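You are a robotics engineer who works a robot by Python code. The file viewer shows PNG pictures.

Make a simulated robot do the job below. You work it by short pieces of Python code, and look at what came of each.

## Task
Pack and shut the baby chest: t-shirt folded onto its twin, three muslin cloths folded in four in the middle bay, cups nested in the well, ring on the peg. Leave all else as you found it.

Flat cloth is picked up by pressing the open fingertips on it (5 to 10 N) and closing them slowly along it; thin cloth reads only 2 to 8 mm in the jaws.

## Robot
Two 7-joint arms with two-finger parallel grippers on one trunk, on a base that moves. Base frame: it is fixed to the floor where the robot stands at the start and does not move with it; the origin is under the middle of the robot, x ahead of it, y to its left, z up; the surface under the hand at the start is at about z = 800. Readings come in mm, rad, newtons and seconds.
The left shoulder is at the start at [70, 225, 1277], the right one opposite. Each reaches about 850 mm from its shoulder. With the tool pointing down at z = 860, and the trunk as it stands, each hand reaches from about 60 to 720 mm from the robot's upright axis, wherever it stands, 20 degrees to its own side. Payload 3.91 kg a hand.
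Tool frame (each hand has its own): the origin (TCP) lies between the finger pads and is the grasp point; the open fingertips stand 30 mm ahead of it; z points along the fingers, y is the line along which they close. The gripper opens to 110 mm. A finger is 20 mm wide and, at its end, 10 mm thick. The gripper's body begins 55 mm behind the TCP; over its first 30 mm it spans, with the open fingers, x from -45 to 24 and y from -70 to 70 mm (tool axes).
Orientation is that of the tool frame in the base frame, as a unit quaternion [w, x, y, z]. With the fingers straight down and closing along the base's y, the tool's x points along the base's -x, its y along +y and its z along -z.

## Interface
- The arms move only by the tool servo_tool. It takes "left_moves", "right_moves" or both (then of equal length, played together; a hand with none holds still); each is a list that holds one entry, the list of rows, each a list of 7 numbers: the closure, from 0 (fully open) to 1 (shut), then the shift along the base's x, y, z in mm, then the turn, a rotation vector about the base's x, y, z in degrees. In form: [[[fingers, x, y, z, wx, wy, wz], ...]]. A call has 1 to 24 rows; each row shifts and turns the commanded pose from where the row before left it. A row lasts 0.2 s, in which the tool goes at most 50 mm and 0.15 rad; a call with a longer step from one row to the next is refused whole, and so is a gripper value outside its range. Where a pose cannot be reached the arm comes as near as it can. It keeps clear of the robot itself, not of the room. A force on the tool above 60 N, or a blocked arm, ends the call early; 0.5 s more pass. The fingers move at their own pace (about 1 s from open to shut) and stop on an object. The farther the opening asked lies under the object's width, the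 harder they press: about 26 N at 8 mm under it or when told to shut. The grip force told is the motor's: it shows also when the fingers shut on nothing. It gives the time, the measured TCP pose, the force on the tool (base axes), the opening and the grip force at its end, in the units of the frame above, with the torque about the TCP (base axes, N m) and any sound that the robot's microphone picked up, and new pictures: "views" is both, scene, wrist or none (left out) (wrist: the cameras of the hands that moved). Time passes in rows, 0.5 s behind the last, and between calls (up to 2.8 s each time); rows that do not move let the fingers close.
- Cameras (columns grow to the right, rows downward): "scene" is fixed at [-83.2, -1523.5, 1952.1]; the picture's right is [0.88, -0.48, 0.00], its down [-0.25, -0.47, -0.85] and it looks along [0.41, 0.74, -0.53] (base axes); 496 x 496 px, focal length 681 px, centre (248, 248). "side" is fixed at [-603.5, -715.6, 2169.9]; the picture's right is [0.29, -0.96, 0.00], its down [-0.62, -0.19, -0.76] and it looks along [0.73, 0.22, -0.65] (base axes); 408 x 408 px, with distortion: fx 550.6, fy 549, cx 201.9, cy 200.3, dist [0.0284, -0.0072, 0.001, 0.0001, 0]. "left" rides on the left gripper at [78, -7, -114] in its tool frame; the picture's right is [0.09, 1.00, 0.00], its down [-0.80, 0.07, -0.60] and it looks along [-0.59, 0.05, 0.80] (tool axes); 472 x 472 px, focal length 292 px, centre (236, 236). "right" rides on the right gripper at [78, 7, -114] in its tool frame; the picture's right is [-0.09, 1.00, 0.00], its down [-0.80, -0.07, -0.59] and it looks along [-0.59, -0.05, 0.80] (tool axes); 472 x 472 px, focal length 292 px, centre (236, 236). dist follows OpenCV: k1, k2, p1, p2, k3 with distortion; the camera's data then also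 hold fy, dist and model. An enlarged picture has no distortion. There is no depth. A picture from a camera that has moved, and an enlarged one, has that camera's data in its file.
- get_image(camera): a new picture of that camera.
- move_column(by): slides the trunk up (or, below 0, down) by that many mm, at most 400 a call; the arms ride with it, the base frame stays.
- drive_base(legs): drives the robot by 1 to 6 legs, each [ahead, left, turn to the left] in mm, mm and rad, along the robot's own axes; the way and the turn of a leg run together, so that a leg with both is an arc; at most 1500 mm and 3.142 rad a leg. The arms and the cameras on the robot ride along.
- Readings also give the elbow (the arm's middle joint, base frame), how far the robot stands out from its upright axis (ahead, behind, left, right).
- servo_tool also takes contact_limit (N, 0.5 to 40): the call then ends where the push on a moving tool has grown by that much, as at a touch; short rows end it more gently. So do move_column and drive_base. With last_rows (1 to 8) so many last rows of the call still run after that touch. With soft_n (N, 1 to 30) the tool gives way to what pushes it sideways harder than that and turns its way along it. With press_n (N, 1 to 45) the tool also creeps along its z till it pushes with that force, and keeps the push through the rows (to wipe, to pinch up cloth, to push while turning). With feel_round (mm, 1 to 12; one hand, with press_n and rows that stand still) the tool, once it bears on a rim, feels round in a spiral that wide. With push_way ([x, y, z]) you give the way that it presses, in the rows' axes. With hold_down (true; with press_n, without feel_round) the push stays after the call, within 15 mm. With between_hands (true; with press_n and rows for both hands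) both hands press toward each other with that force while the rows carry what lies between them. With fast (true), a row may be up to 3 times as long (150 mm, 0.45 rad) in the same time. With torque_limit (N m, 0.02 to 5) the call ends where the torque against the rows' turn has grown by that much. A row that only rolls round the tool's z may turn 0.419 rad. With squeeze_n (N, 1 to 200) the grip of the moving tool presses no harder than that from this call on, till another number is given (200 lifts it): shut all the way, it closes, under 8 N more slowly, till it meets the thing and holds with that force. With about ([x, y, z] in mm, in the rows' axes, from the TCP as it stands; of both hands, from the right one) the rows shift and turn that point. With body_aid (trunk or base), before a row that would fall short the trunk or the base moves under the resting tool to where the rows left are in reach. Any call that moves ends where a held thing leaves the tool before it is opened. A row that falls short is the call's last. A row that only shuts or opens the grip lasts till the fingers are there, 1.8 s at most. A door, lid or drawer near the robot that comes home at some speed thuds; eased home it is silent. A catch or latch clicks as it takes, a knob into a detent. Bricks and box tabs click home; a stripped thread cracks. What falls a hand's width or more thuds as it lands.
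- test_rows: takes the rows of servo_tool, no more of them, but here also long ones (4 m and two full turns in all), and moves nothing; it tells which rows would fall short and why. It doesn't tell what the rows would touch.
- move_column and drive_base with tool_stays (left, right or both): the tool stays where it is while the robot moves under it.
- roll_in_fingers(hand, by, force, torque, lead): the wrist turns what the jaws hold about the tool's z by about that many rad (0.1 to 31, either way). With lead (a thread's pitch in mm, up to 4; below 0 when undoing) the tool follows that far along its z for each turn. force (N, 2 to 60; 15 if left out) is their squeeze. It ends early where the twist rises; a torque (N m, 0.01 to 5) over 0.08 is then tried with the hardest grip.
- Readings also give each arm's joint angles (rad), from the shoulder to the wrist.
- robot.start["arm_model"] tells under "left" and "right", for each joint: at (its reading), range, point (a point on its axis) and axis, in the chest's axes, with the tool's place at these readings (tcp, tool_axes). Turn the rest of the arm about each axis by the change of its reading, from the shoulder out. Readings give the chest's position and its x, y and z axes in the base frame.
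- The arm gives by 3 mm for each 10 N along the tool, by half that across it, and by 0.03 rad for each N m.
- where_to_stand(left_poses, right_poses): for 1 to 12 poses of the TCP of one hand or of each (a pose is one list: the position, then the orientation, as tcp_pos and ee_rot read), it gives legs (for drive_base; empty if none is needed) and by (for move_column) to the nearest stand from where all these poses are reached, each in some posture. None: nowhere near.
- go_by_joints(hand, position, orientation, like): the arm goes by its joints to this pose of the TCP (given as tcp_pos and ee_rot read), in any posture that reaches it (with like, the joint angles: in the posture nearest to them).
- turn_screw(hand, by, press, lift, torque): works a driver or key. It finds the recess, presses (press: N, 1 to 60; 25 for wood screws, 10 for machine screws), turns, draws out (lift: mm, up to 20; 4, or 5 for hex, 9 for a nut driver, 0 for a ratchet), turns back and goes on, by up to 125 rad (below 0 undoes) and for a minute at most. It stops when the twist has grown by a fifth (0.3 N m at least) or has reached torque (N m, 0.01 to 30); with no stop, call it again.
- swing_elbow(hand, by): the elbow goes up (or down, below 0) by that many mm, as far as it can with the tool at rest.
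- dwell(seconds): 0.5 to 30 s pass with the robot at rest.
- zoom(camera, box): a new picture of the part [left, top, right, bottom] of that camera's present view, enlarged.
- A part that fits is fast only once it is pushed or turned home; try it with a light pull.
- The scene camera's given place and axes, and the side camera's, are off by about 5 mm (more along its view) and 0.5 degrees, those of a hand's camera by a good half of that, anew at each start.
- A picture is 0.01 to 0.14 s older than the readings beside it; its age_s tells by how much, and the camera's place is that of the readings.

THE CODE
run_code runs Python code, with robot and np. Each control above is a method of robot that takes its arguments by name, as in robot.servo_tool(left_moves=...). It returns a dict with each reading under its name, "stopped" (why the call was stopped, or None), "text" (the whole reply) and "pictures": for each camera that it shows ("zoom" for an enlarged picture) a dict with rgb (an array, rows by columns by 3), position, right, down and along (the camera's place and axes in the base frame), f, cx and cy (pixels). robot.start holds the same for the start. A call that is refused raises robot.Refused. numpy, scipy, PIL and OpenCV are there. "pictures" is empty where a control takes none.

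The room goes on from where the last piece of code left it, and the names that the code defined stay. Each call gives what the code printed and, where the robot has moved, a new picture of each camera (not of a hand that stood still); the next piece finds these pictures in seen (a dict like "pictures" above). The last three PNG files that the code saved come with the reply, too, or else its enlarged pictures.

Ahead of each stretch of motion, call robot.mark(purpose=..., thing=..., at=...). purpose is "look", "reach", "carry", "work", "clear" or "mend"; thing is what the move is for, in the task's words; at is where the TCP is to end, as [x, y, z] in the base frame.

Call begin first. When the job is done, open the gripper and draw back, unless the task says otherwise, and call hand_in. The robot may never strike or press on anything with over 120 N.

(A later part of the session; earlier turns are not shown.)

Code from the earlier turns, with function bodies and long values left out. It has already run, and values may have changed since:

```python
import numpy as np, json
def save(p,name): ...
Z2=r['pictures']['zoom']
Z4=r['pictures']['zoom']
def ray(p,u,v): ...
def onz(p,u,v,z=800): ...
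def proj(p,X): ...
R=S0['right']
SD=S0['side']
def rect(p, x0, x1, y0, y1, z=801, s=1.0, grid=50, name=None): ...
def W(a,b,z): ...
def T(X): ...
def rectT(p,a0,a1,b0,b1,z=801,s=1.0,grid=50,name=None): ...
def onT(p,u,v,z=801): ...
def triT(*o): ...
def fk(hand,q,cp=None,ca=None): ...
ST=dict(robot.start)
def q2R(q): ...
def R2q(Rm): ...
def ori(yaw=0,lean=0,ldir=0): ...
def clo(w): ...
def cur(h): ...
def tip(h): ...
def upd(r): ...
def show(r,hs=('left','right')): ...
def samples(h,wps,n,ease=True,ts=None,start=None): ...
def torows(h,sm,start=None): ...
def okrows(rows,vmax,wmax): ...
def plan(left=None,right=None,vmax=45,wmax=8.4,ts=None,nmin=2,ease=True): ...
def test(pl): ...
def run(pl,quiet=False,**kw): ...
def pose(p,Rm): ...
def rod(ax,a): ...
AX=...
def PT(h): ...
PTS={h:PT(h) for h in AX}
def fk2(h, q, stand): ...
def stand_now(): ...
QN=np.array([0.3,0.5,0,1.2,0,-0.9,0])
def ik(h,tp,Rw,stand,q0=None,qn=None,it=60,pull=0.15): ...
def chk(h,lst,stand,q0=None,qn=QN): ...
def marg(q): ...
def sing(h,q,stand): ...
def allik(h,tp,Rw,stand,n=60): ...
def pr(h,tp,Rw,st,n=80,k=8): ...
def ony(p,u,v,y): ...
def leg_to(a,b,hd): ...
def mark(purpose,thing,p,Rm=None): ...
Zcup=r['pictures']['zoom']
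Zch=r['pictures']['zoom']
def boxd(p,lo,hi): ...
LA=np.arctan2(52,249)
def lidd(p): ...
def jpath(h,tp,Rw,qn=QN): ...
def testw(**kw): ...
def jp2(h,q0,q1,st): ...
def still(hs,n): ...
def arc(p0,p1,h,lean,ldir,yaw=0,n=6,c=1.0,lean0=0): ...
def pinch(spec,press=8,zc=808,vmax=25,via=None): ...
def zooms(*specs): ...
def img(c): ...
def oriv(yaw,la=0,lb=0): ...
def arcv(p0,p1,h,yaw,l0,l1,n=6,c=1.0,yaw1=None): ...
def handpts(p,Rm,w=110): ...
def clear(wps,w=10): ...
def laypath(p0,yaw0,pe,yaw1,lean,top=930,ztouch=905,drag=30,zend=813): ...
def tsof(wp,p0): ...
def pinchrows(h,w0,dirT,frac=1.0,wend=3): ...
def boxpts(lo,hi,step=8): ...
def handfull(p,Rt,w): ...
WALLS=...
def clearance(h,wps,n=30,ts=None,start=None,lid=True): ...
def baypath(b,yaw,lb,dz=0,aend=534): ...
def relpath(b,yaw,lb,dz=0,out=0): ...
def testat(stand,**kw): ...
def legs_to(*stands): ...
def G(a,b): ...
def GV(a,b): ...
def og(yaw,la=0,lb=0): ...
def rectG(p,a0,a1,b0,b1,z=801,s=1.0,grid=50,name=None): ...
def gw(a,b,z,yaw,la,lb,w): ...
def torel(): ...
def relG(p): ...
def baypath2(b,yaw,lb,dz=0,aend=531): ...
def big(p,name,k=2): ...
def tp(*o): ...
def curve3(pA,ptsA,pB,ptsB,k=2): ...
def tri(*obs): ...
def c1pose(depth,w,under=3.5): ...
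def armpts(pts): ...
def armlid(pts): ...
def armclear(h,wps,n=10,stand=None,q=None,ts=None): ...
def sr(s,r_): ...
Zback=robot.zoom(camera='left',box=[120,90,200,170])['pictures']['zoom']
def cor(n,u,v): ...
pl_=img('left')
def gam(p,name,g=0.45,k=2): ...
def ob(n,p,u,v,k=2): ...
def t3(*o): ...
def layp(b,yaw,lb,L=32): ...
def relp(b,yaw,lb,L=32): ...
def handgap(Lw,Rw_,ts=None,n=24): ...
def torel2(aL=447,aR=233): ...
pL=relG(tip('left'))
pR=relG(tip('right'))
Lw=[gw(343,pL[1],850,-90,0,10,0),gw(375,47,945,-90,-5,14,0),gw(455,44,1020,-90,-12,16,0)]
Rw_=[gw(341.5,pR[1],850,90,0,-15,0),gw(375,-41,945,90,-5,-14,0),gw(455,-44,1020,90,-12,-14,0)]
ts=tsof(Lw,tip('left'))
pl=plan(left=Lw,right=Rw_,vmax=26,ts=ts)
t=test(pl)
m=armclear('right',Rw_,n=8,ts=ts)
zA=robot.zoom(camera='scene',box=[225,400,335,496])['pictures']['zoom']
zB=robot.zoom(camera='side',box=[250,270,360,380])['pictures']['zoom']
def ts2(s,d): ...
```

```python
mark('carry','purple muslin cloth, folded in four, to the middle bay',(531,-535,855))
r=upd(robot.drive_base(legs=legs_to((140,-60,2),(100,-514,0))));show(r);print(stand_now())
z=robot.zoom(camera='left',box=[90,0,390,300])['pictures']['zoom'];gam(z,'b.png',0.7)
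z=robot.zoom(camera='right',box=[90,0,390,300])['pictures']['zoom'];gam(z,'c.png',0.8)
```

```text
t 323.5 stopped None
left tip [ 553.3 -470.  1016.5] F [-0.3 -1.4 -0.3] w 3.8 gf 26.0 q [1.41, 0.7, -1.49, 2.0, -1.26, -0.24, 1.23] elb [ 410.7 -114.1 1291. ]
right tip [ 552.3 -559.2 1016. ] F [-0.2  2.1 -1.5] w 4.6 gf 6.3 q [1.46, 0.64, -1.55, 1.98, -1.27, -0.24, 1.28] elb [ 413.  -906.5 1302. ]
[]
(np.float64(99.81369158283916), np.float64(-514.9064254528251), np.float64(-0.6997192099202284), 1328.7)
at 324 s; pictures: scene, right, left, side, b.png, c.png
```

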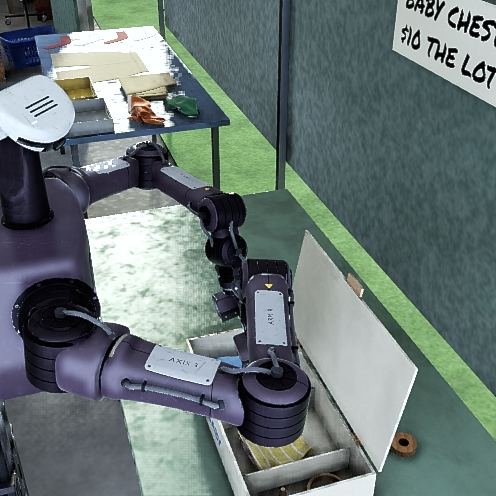

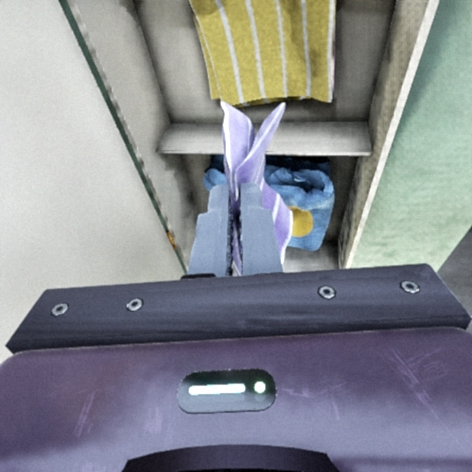

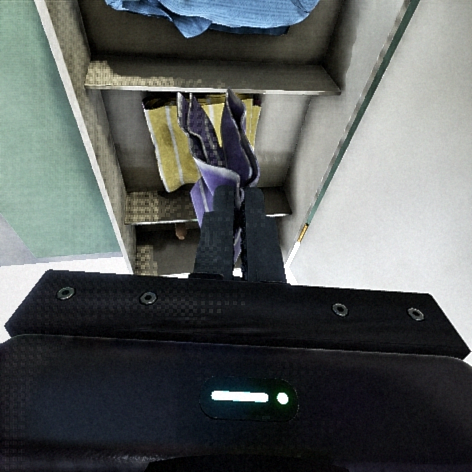

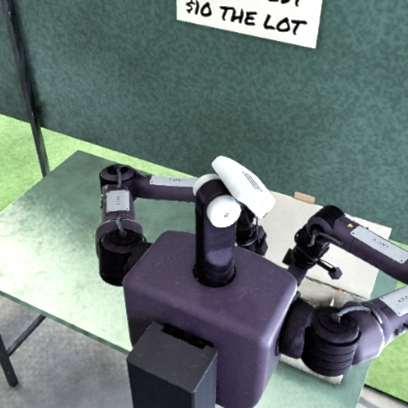

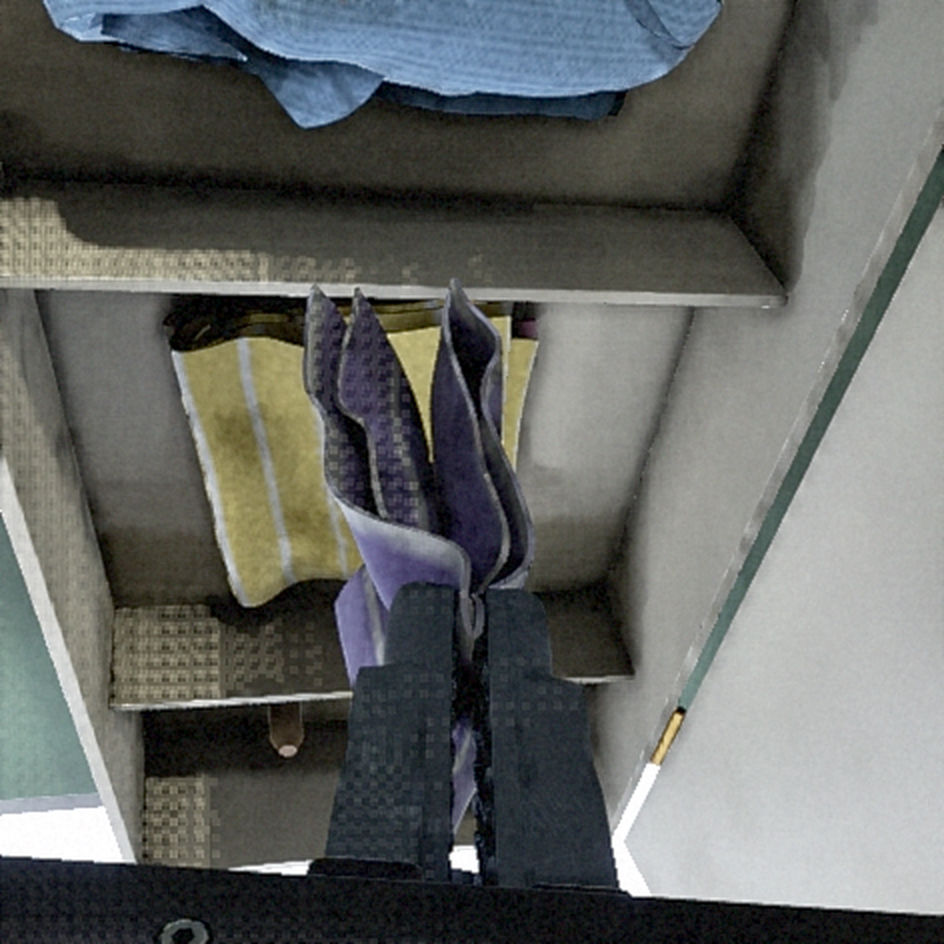

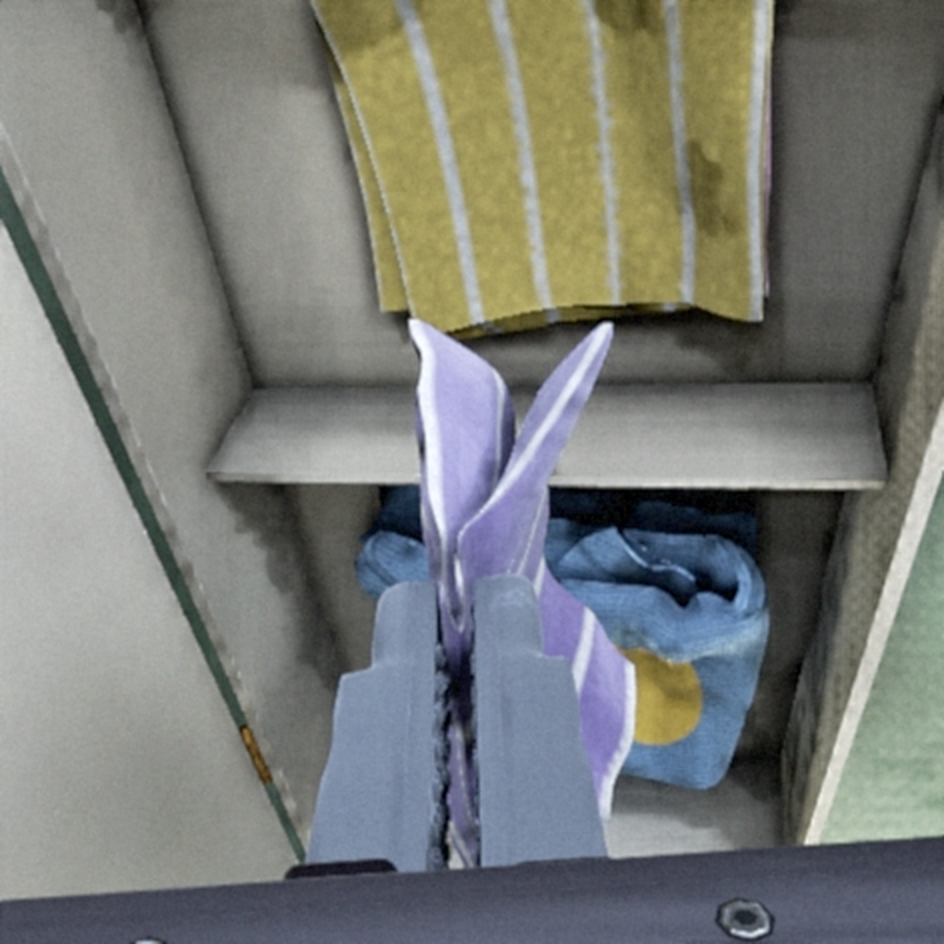

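```python
zL=robot.zoom(camera='left',box=[90,0,390,300])['pictures']['zoom'];zR=robot.zoom(camera='right',box=[90,0,390,300])['pictures']['zoom']
print('div1 back top',t3(('l',zL,786,300),('r',zR,207,478)))
print('yellow FL',t3(('l',zL,172,349),('r',zR,762,320)),'BL low',t3(('l',zL,537,338),('r',zR,381,310)))
print('div2',onT(zL,(112-15*.5)/2,(708-14)/2,868),onT(zL,(633-7)/2,(678-14)/2,868),'div1 front',onT(zR,(886-6)/2,(487-11)/2,868))
def bay3(b,yaw,lb):
    return [((636,b,985),oriv(yaw,-24,lb+(1 if lb>0 else 0)),1),((653,b,948),oriv(yaw,-26,lb),1),((649,b,925),oriv(yaw,-26,lb),1),((611,b,906),oriv(yaw,-22,lb),1),((572,b,879),oriv(yaw,-16,lb),1),((542,b,858),oriv(yaw,-10,lb),1),((532,b,853),oriv(yaw,-8,lb),1)]
BC=-580
Lw=bay3(BC+44.5,-90,17);Rw_=bay3(BC-44.5,90,-12);ts=tsof(Lw,tip('left'))
pl=plan(left=Lw,right=Rw_,vmax=22,ts=ts);t=test(pl);handgap(Lw,Rw_,ts,10);clearance('left',Lw,ts=ts);clearance('right',Rw_,ts=ts);armclear('right',Rw_,n=8,ts=ts);armclear('left',Lw,n=8,ts=ts)
```

```text
div1 back top (array([ 686.6, -488.8,  864.8]), [0.62, 0.62])
yellow FL (array([ 494.9, -524.8,  831.6]), [0.19, 0.19]) BL low (array([ 622.8, -526.8,  819.5]), [1.13, 1.13])
div2 [ 452.3 -659.2  868. ] [ 680.1 -662.1  868. ] div1 front [ 453.8 -488.5  868. ]
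19 rows: every row is in reach
gap [37, 36, 35, 33, 31, 32, 33, 34, 36, 38]
left {'front': 21, 'back': 38, 'lw': 127, 'rw': 208, 'd1': 27, 'd2': 120, 'lid': 35}
right {'front': 25, 'back': 39, 'lw': 307, 'rw': 46, 'd1': 122, 'd2': 26, 'lid': 35}
right arm-lid [150, 129, 113, 96, 105, 127, 140, 151] [1.18, 0.75, -1.73, 1.78, -0.93, -0.36, 0.89]
left arm-lid [146, 126, 112, 95, 103, 126, 139, 150] [1.14, 0.46, -1.69, 1.65, -0.92, -0.4, 1.03]
at 325 s; pictures: scene, side, 461_zoom.png, 462_zoom.png
```

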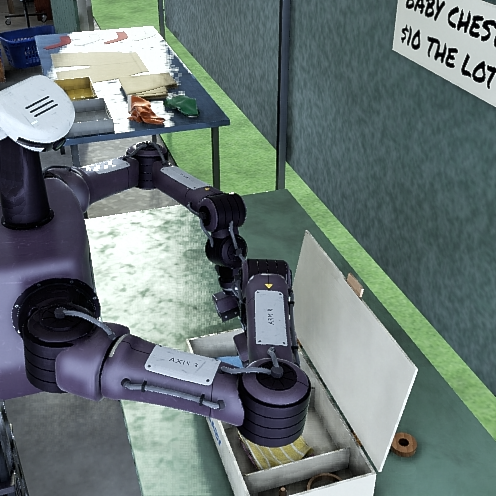

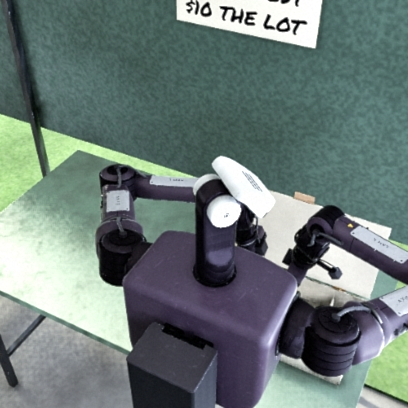

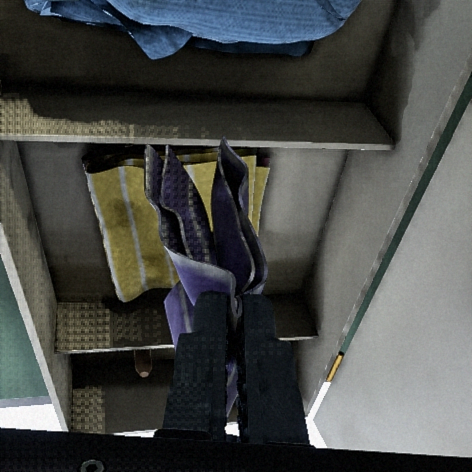

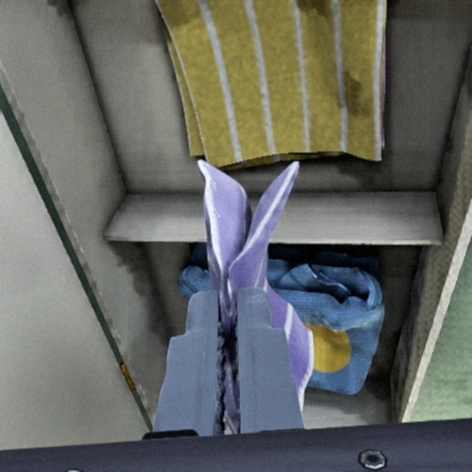

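```python
mark('carry','purple muslin cloth, onto the stack in the middle bay',(532,BC+44.5,853))
r=run(pl)
z=robot.zoom(camera='left',box=[120,40,440,300])['pictures']['zoom'];gam(z,'b.png',0.7)
z=robot.zoom(camera='right',box=[20,40,340,300])['pictures']['zoom'];gam(z,'c.png',0.8)
```

```text
t 329.3 stopped None
left tip [ 531.5 -538.6  853.3] F [ 0.1 -0.9  0.5] w 3.8 gf 25.6 q [1.14, 0.45, -1.69, 1.66, -0.93, -0.41, 1.04] elb [ 423.2 -179.9 1209. ]
right tip [ 531.5 -627.1  853.1] F [1.4 2.  1.2] w 4.6 gf 6.0 q [1.19, 0.76, -1.75, 1.8, -0.92, -0.36, 0.89] elb [ 375.2 -934.4 1240. ]
["left joints allow a turn about the tool's z of: [4.538, -3.316]", "right joints allow a turn about the tool's z of: [2.269, -4.189]"]
at 329 s; pictures: scene, right, left, side, b.png, c.png
```

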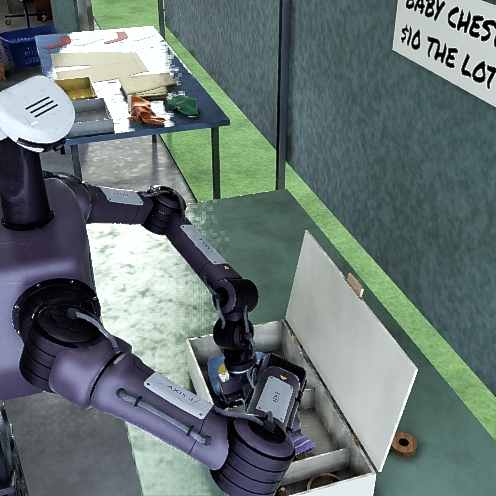

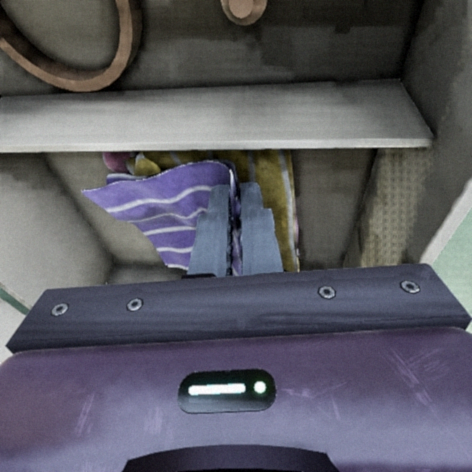

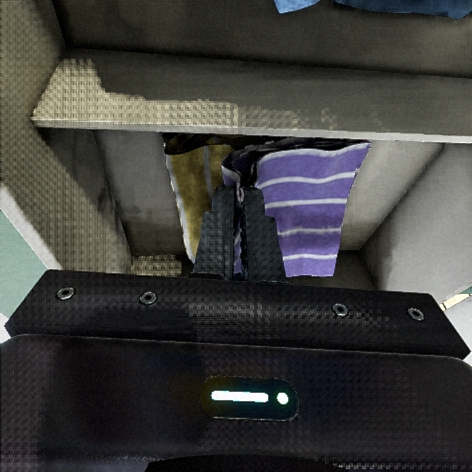

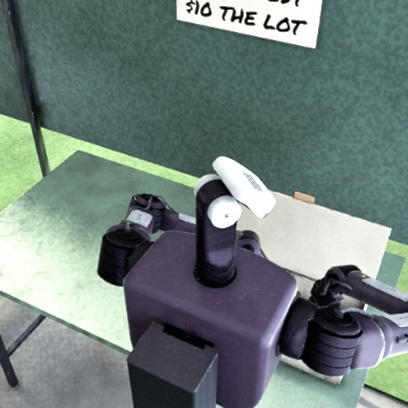

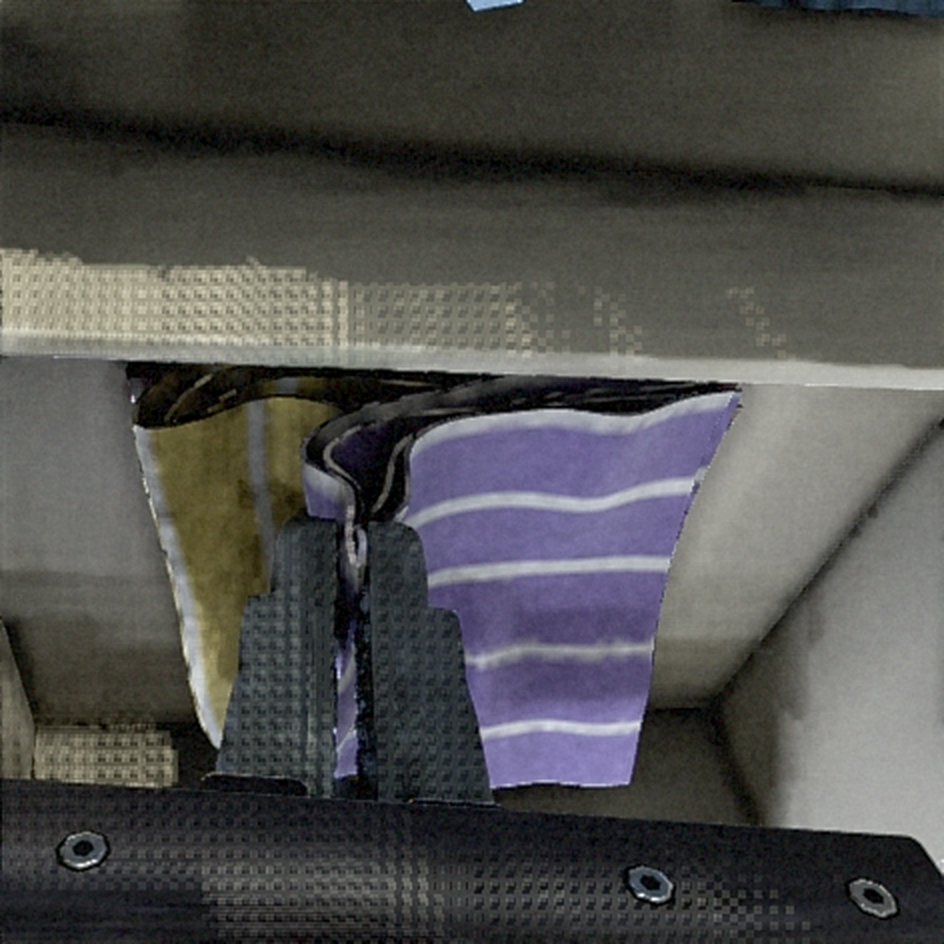

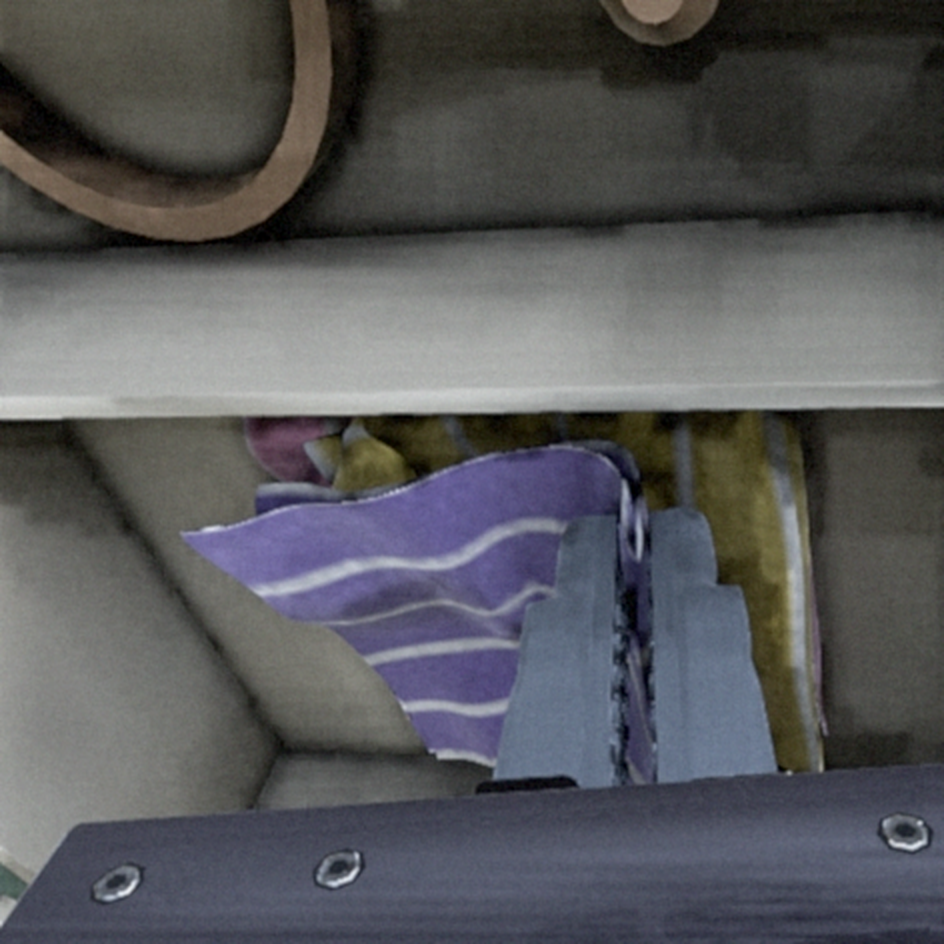

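```python
zRw=img('right')
gam(Zback,'a.png',0.55);gam(Zcup,'b.png',0.7);gam(Z4,'c.png',0.7)
for n in('Zback','Zcup','Z4','zl2','zl'): print(n,T(globals()[n]['position']),globals()[n]['f'])
```

```text
Zback [578.1 471.9 973.3] 1724.0
Zcup [ 533.3  -64.1 1405.4] 1060.9
Z4 [ 436.3    6.4 1355.5] 584.4
zl2 [578.1 471.9 973.3] 919.5
zl [578.1 471.9 973.3] 766.2
at 329 s; pictures: a.png, b.png, c.png
```

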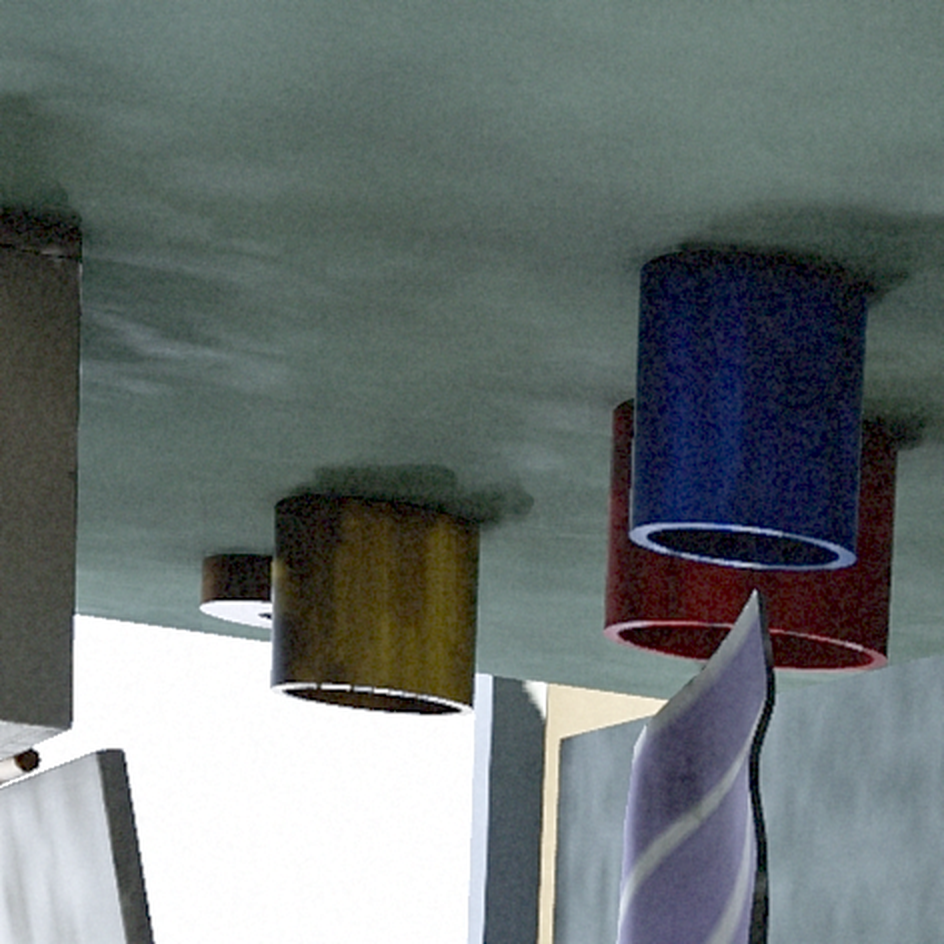

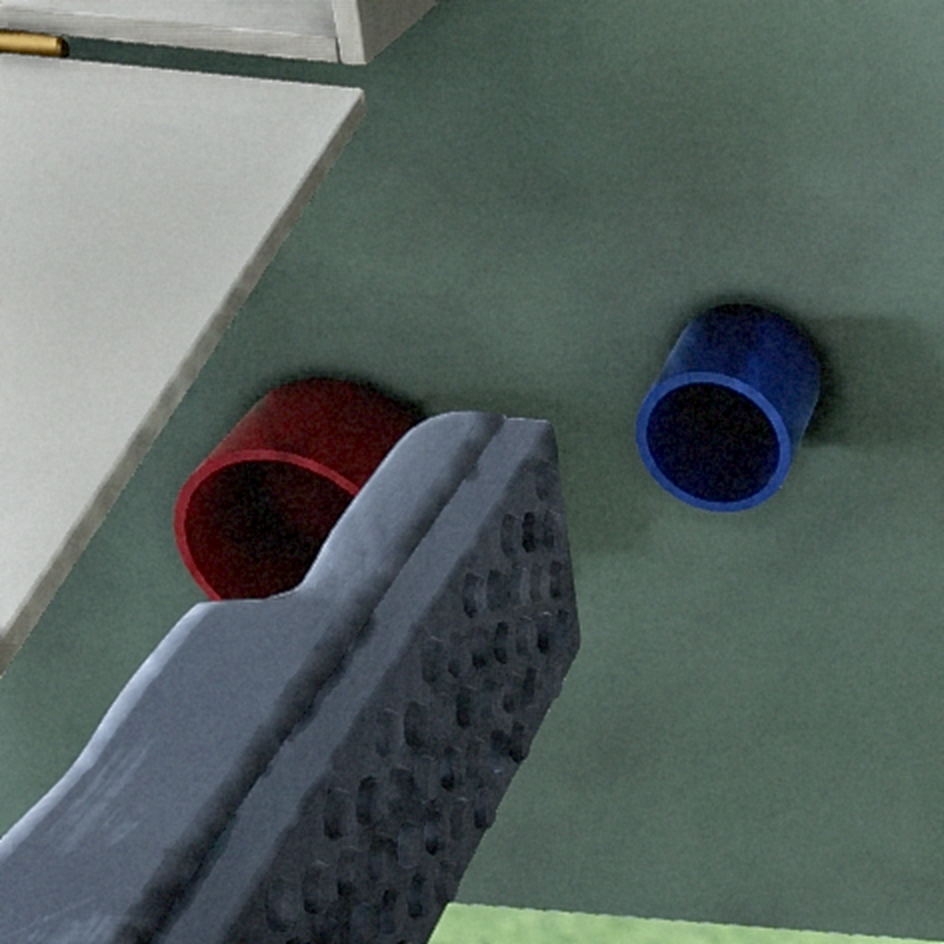

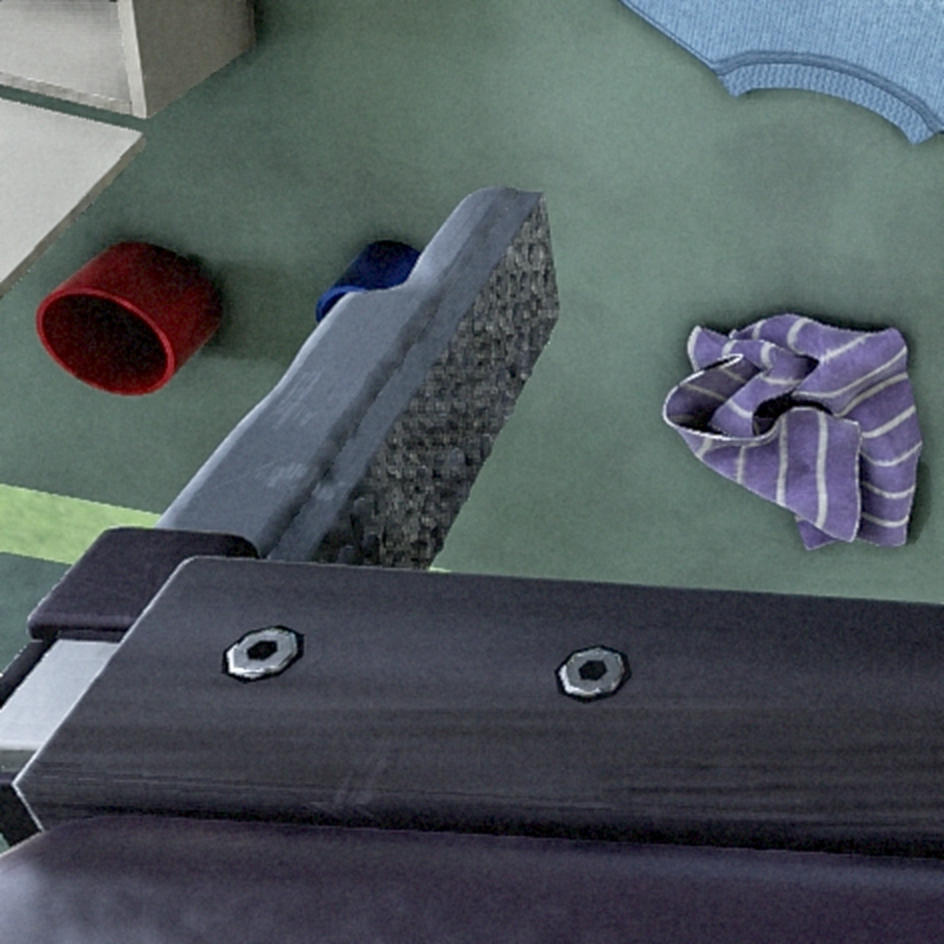

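```python
def dist_along(p,X): return (W(*X)-p['position'])@p['along']
def onb(n,p,u,v,z,k=2): o=ob(n,p,u,v,k);return onT(p,o[1],o[2],z)
B,e=t3(('l',Zback,742,546),('l',Zcup,714,442));print('blue',B,e)
Rd,e=t3(('l',Zback,746,645),('l',Z4,106,341));print('red',Rd,e)
def wid(p,u0,v0,u1,v1,X):
    o,d0=ray(p,u0/2,v0/2);o,d1=ray(p,u1/2,v1/2);D=np.linalg.norm(W(*X)-o);return 2*D*np.sin(np.arccos(d0@d1)/2)
print('blue dia',wid(Zback,629,536,857,557,B),'inner',wid(Zback,646,538,840,555,B),'red',wid(Zback,604,630,889,660,Rd),wid(Zback,618,632,875,659,Rd))
print('blue base',onb('l',Zback,754,278,800),'red base',onb('l',Zback,755,425,800))
Yb=onb('l',Zback,378,515,800);print('yellow base',Yb,wid(Zback,276,505,479,524,Yb))
for z in(845,850,855,858): Y=onb('l',Zback,373,699,z);print(z,Y,wid(Zback,271,688,475,710,Y))
print('ring',onb('l',Zback,282,570,800),onb('s',Z2,430,400,815,1))
rg=robot.zoom(camera='scene',box=[380,420,428,468])['pictures']['zoom'];big(rg,'a.png')
big(img('scene'),'b.png')
```

```text
blue [ 810.  -204.3  844. ] [1.29, 1.29]
red [ 856.7 -332.5  841.5] [0.97, 0.97]
blue dia 44.09068475345631 inner 37.51545351763512 red 65.9482043888744 59.47842709420203
blue base [ 804.3 -183.7  800. ] red base [ 846.1 -300.1  800. ]
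yellow base [ 807.9 -480.8  800. ] 51.279367465789015
845 [ 810.8 -492.6  845. ] 52.54379385533931
850 [ 801.7 -455.   850. ] 50.49610118755524
855 [ 792.6 -417.4  855. ] 48.44840851977117
858 [ 787.2 -394.8  858. ] 47.21979291910072
ring [ 807.2 -589.   800. ] [ 826.5 -660.7  815. ]
at 329 s; pictures: a.png, b.png
```

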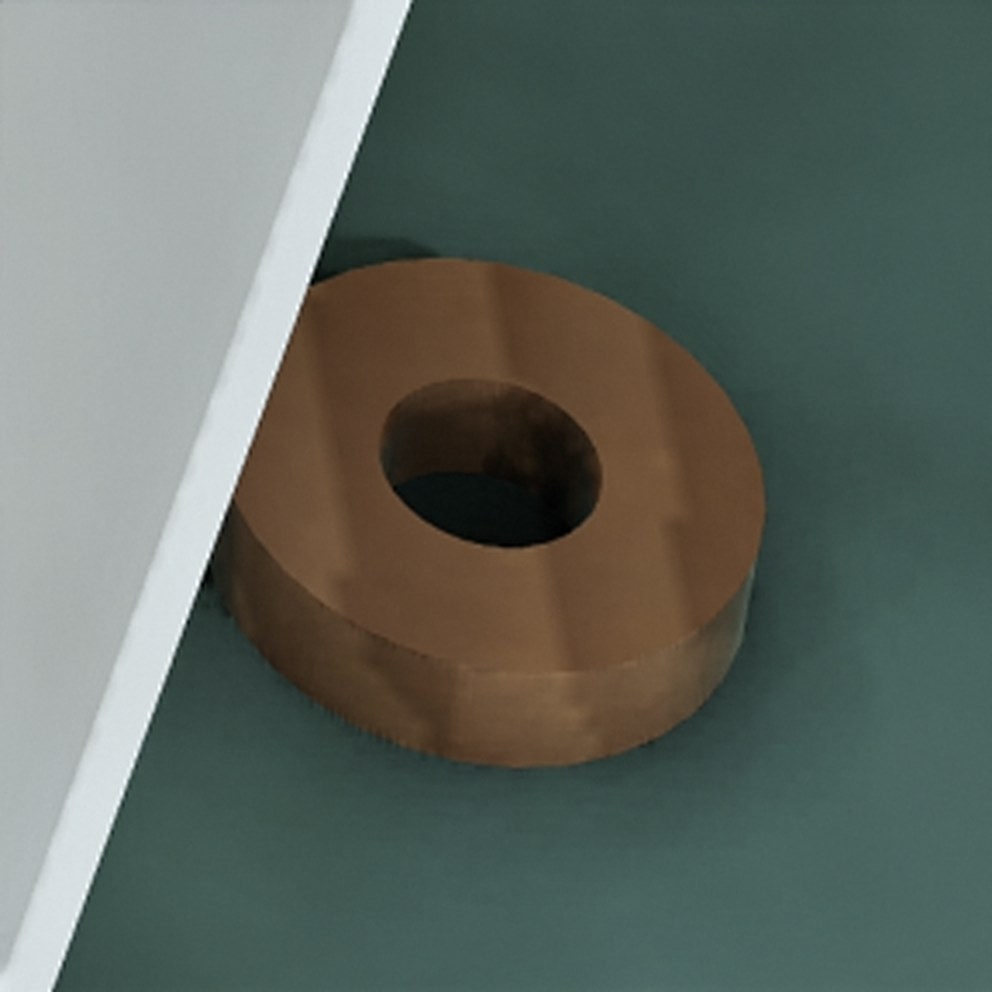

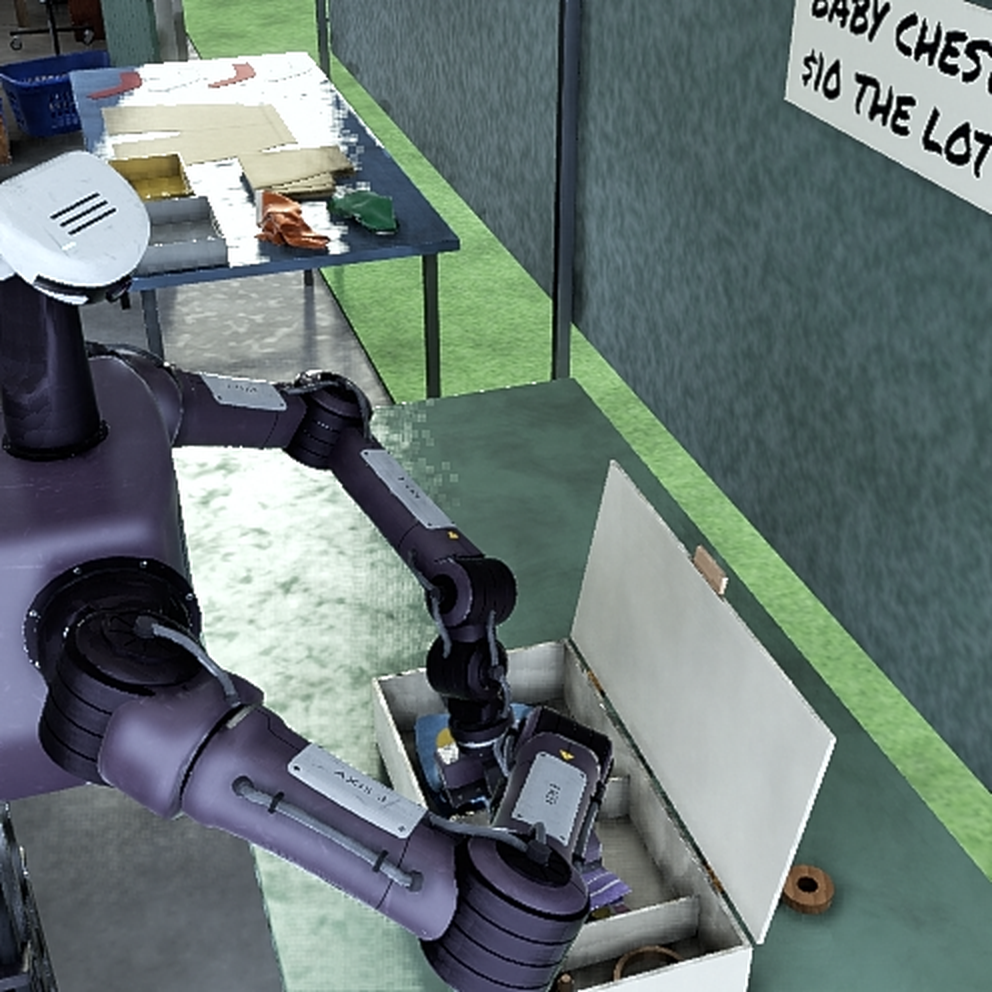

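```python
gam(R,'a.png',0.8);print(T(R['position']))
rectT(R,-400,1400,-2200,-200,0,0.5,200,'b.png')
rectT(SD,-400,1400,-2200,-200,0,0.5,200,'c.png')
```

```text
[ 278.6 -374.6 1371.8]
at 329 s; pictures: a.png, b.png, c.png
```

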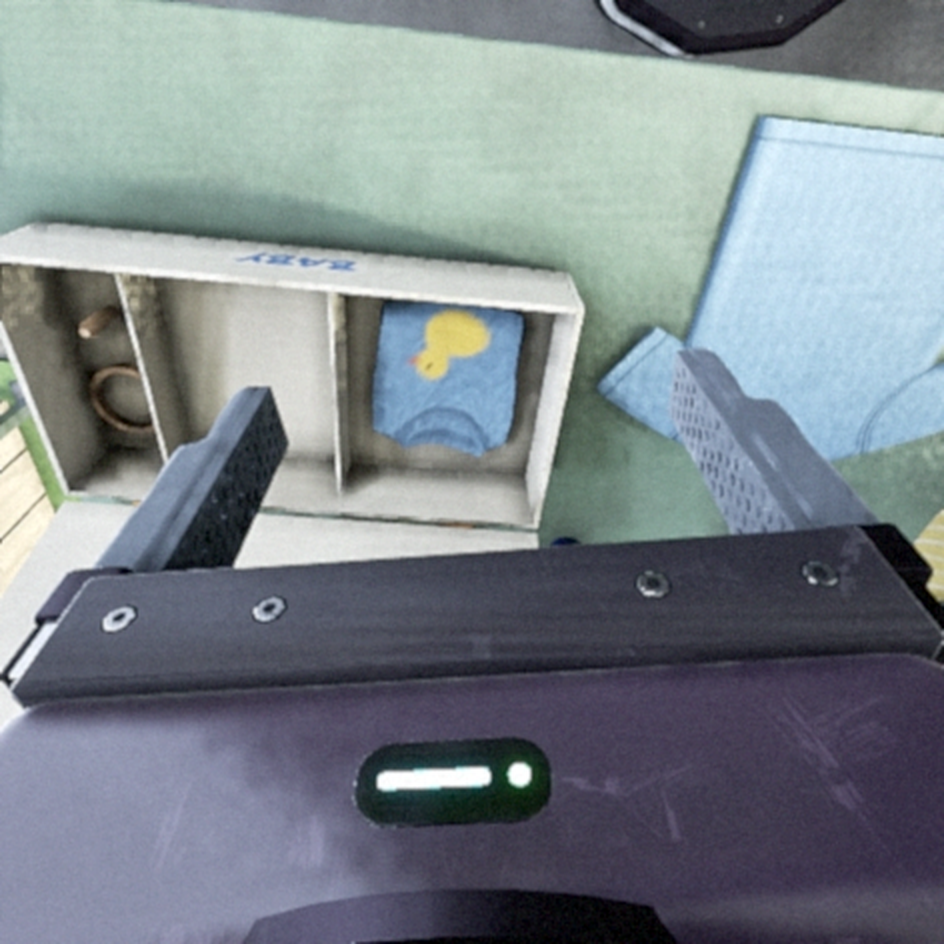

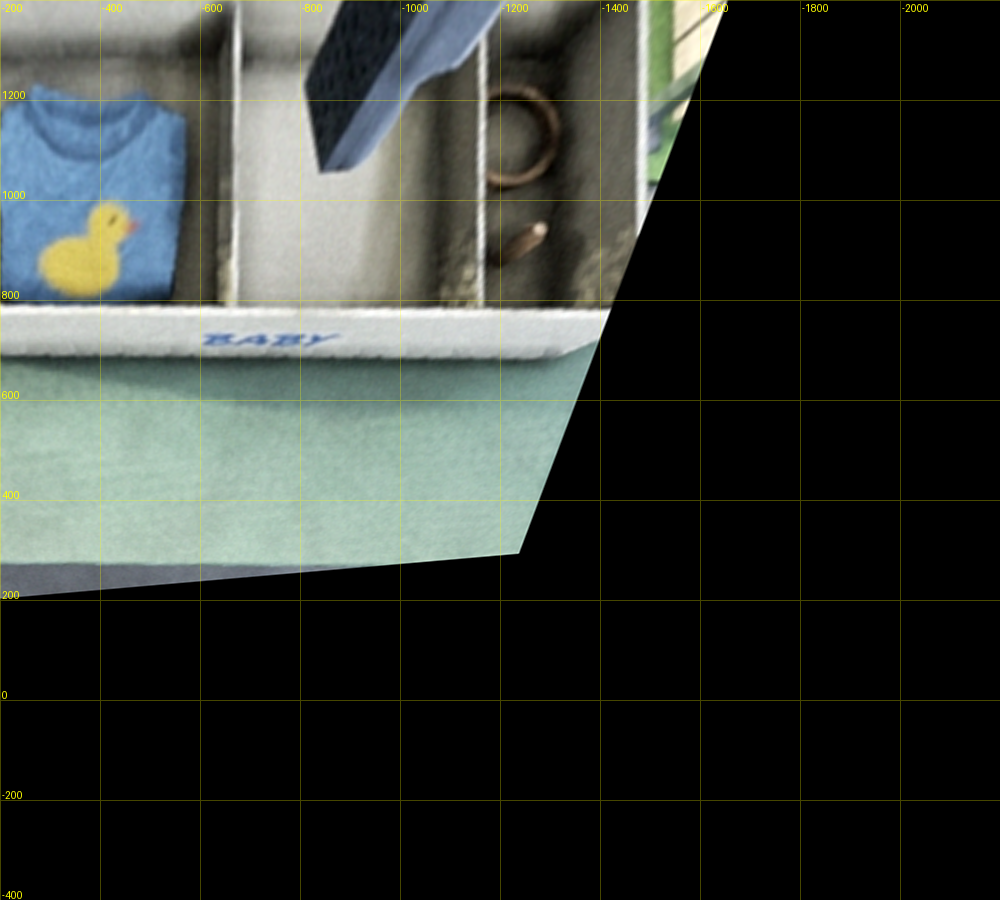

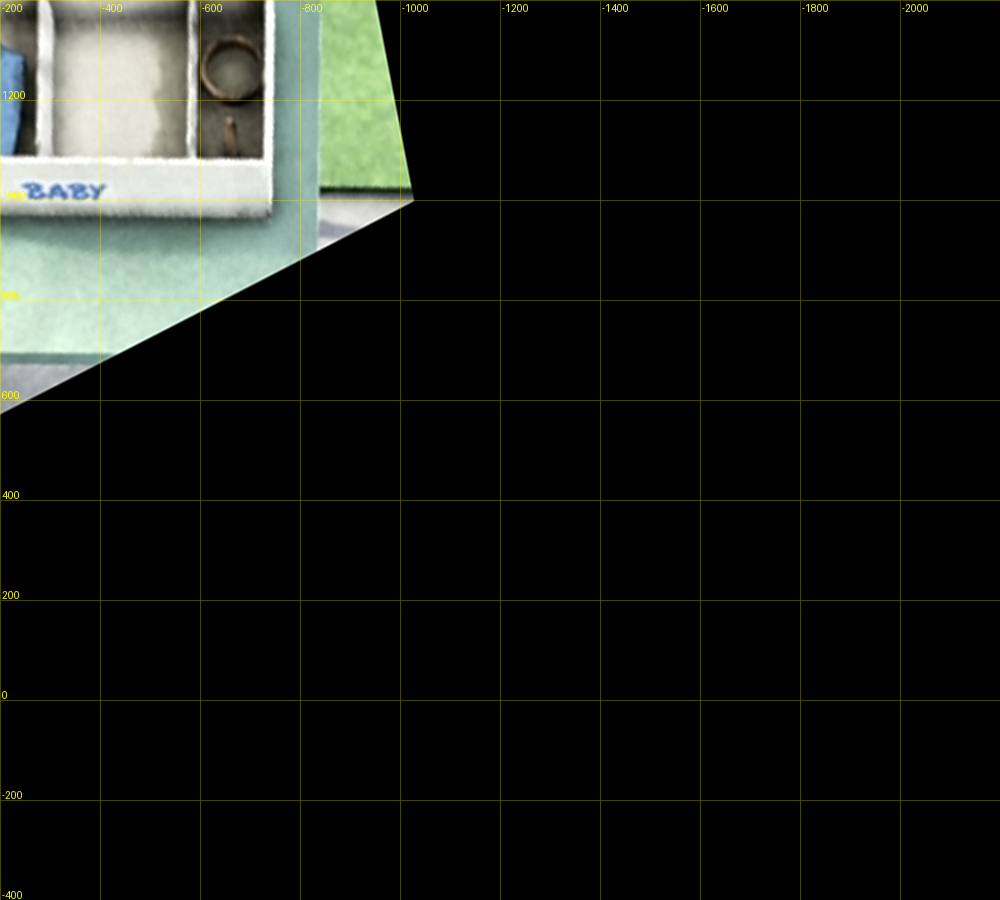

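```python
S=img('scene')
print('wall base',onT(S,575/2,325/2,0),onT(S,990/2,830/2,0),'pole',onT(S,562/2,378/2,0))
o,d=ray(Zback,505/2-14,800/2-26);print('pole dir',T(o),T(d),[np.round(T(o)+T(d)*k) for k in(1500,2000,2500)])
o,d=ray(Zback,560/2-14,800/2-26);print('wall end dir',[np.round(T(o)+T(d)*k) for k in(1500,2000,2500)])
gam(Zch,'a.png',0.8);gam(pl_,'b.png',0.6);print(T(Zch['position']))
big(img('side'),'c.png')
print(ST['trunk travel left (down, up)'],ST['stands out'],ST['chest position'])
```

```text
wall base [1776.8 2378.5    0. ] [1694.   -26.5    0. ] pole [1595.1 2027.8    0. ]
pole dir [578.1 471.9 973.3] [ 0.3 -1.  -0.1] [array([ 979., -965.,  814.]), array([ 1112., -1444.,   762.]), array([ 1246., -1923.,   709.])]
wall end dir [array([ 999., -959.,  812.]), array([ 1140., -1436.,   759.]), array([ 1280., -1912.,   705.])]
[ 312.7 -412.9 1420.8]
[-824.0, 116.0] [480.0, 260.0, 400.0, 490.0] [12.4, -524.9, 1328.3]
at 329 s; pictures: a.png, b.png, c.png
```

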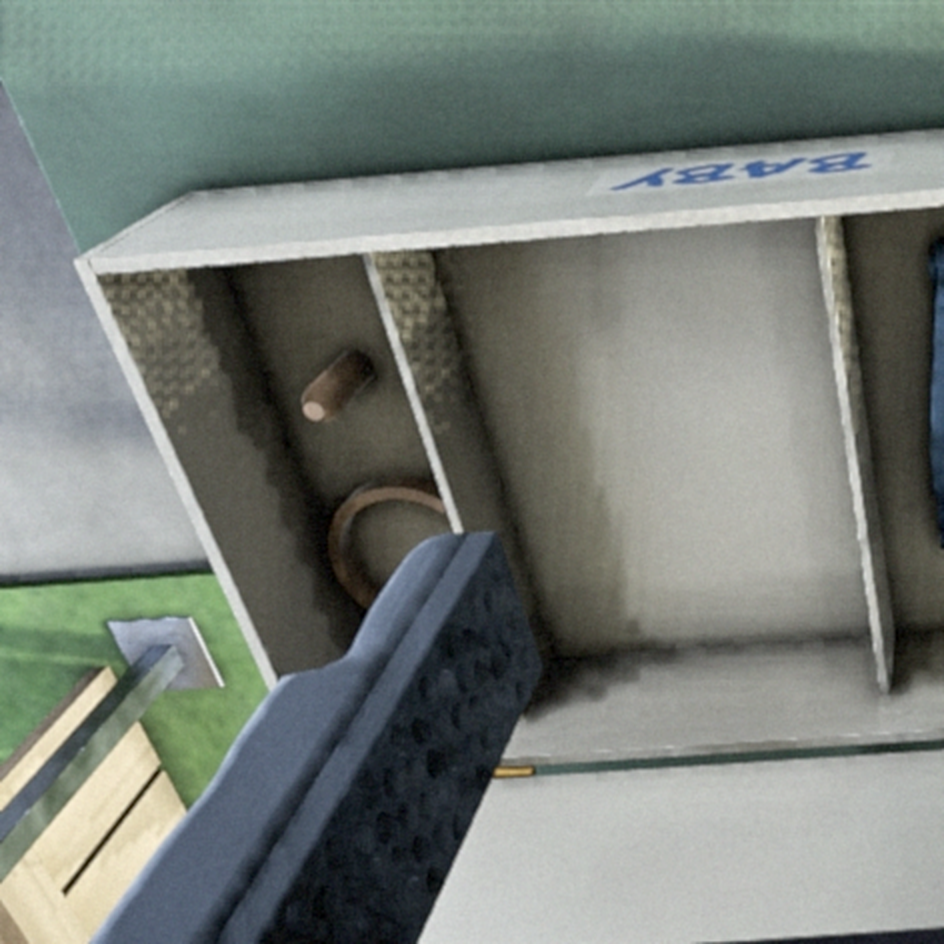

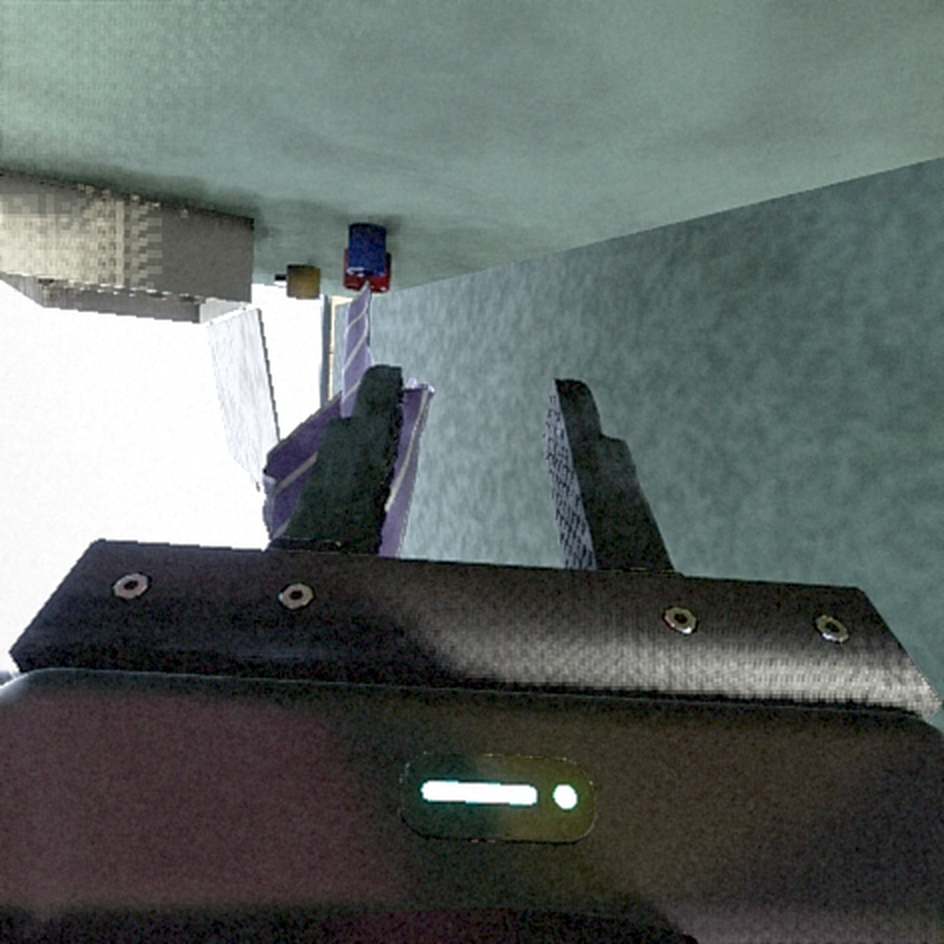

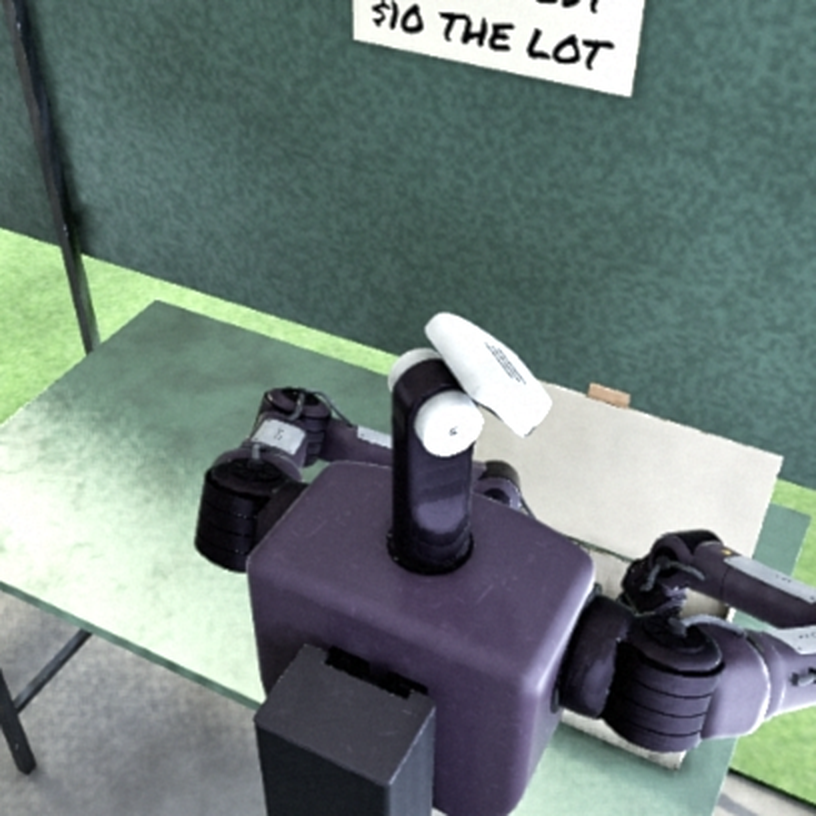

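```python
zP=robot.zoom(camera='scene',box=[376,0,496,120])['pictures']['zoom'];big(zP,'a.png')
zQ=robot.zoom(camera='side',box=[170,0,330,160])['pictures']['zoom'];big(zQ,'b.png')
print(WALLS); print(PTS['right'],AX['right'],LA,QN)
```

```text
{'front': ((446, -767, 800), (454, -268, 896)), 'back': ((683, -767, 800), (691, -268, 896)), 'lw': ((446, -276, 800), (691, -268, 896)), 'rw': ((446, -767, 800), (691, -759, 896)), 'd1': ((450, -492, 800), (690, -485, 869)), 'd2': ((450, -672, 800), (690, -665, 869))}
[[  70. -155.    0.]
 [  70. -225.    0.]
 [  70. -225.  -90.]
 [  90. -225. -300.]
 [  70. -225. -585.]
 [  70. -225. -660.]
 [  70. -225. -715.]
 [  70. -225. -850.]] [[ 0. -1.  0.]
 [-1.  0.  0.]
 [ 0.  0. -1.]
 [ 0. -1.  0.]
 [-1.  0.  0.]
 [ 0. -1.  0.]
 [ 0.  0. -1.]] 0.20587646676650959 [ 0.3  0.5  0.   1.2  0.  -0.9  0. ]
at 329 s; pictures: a.png, b.png
```

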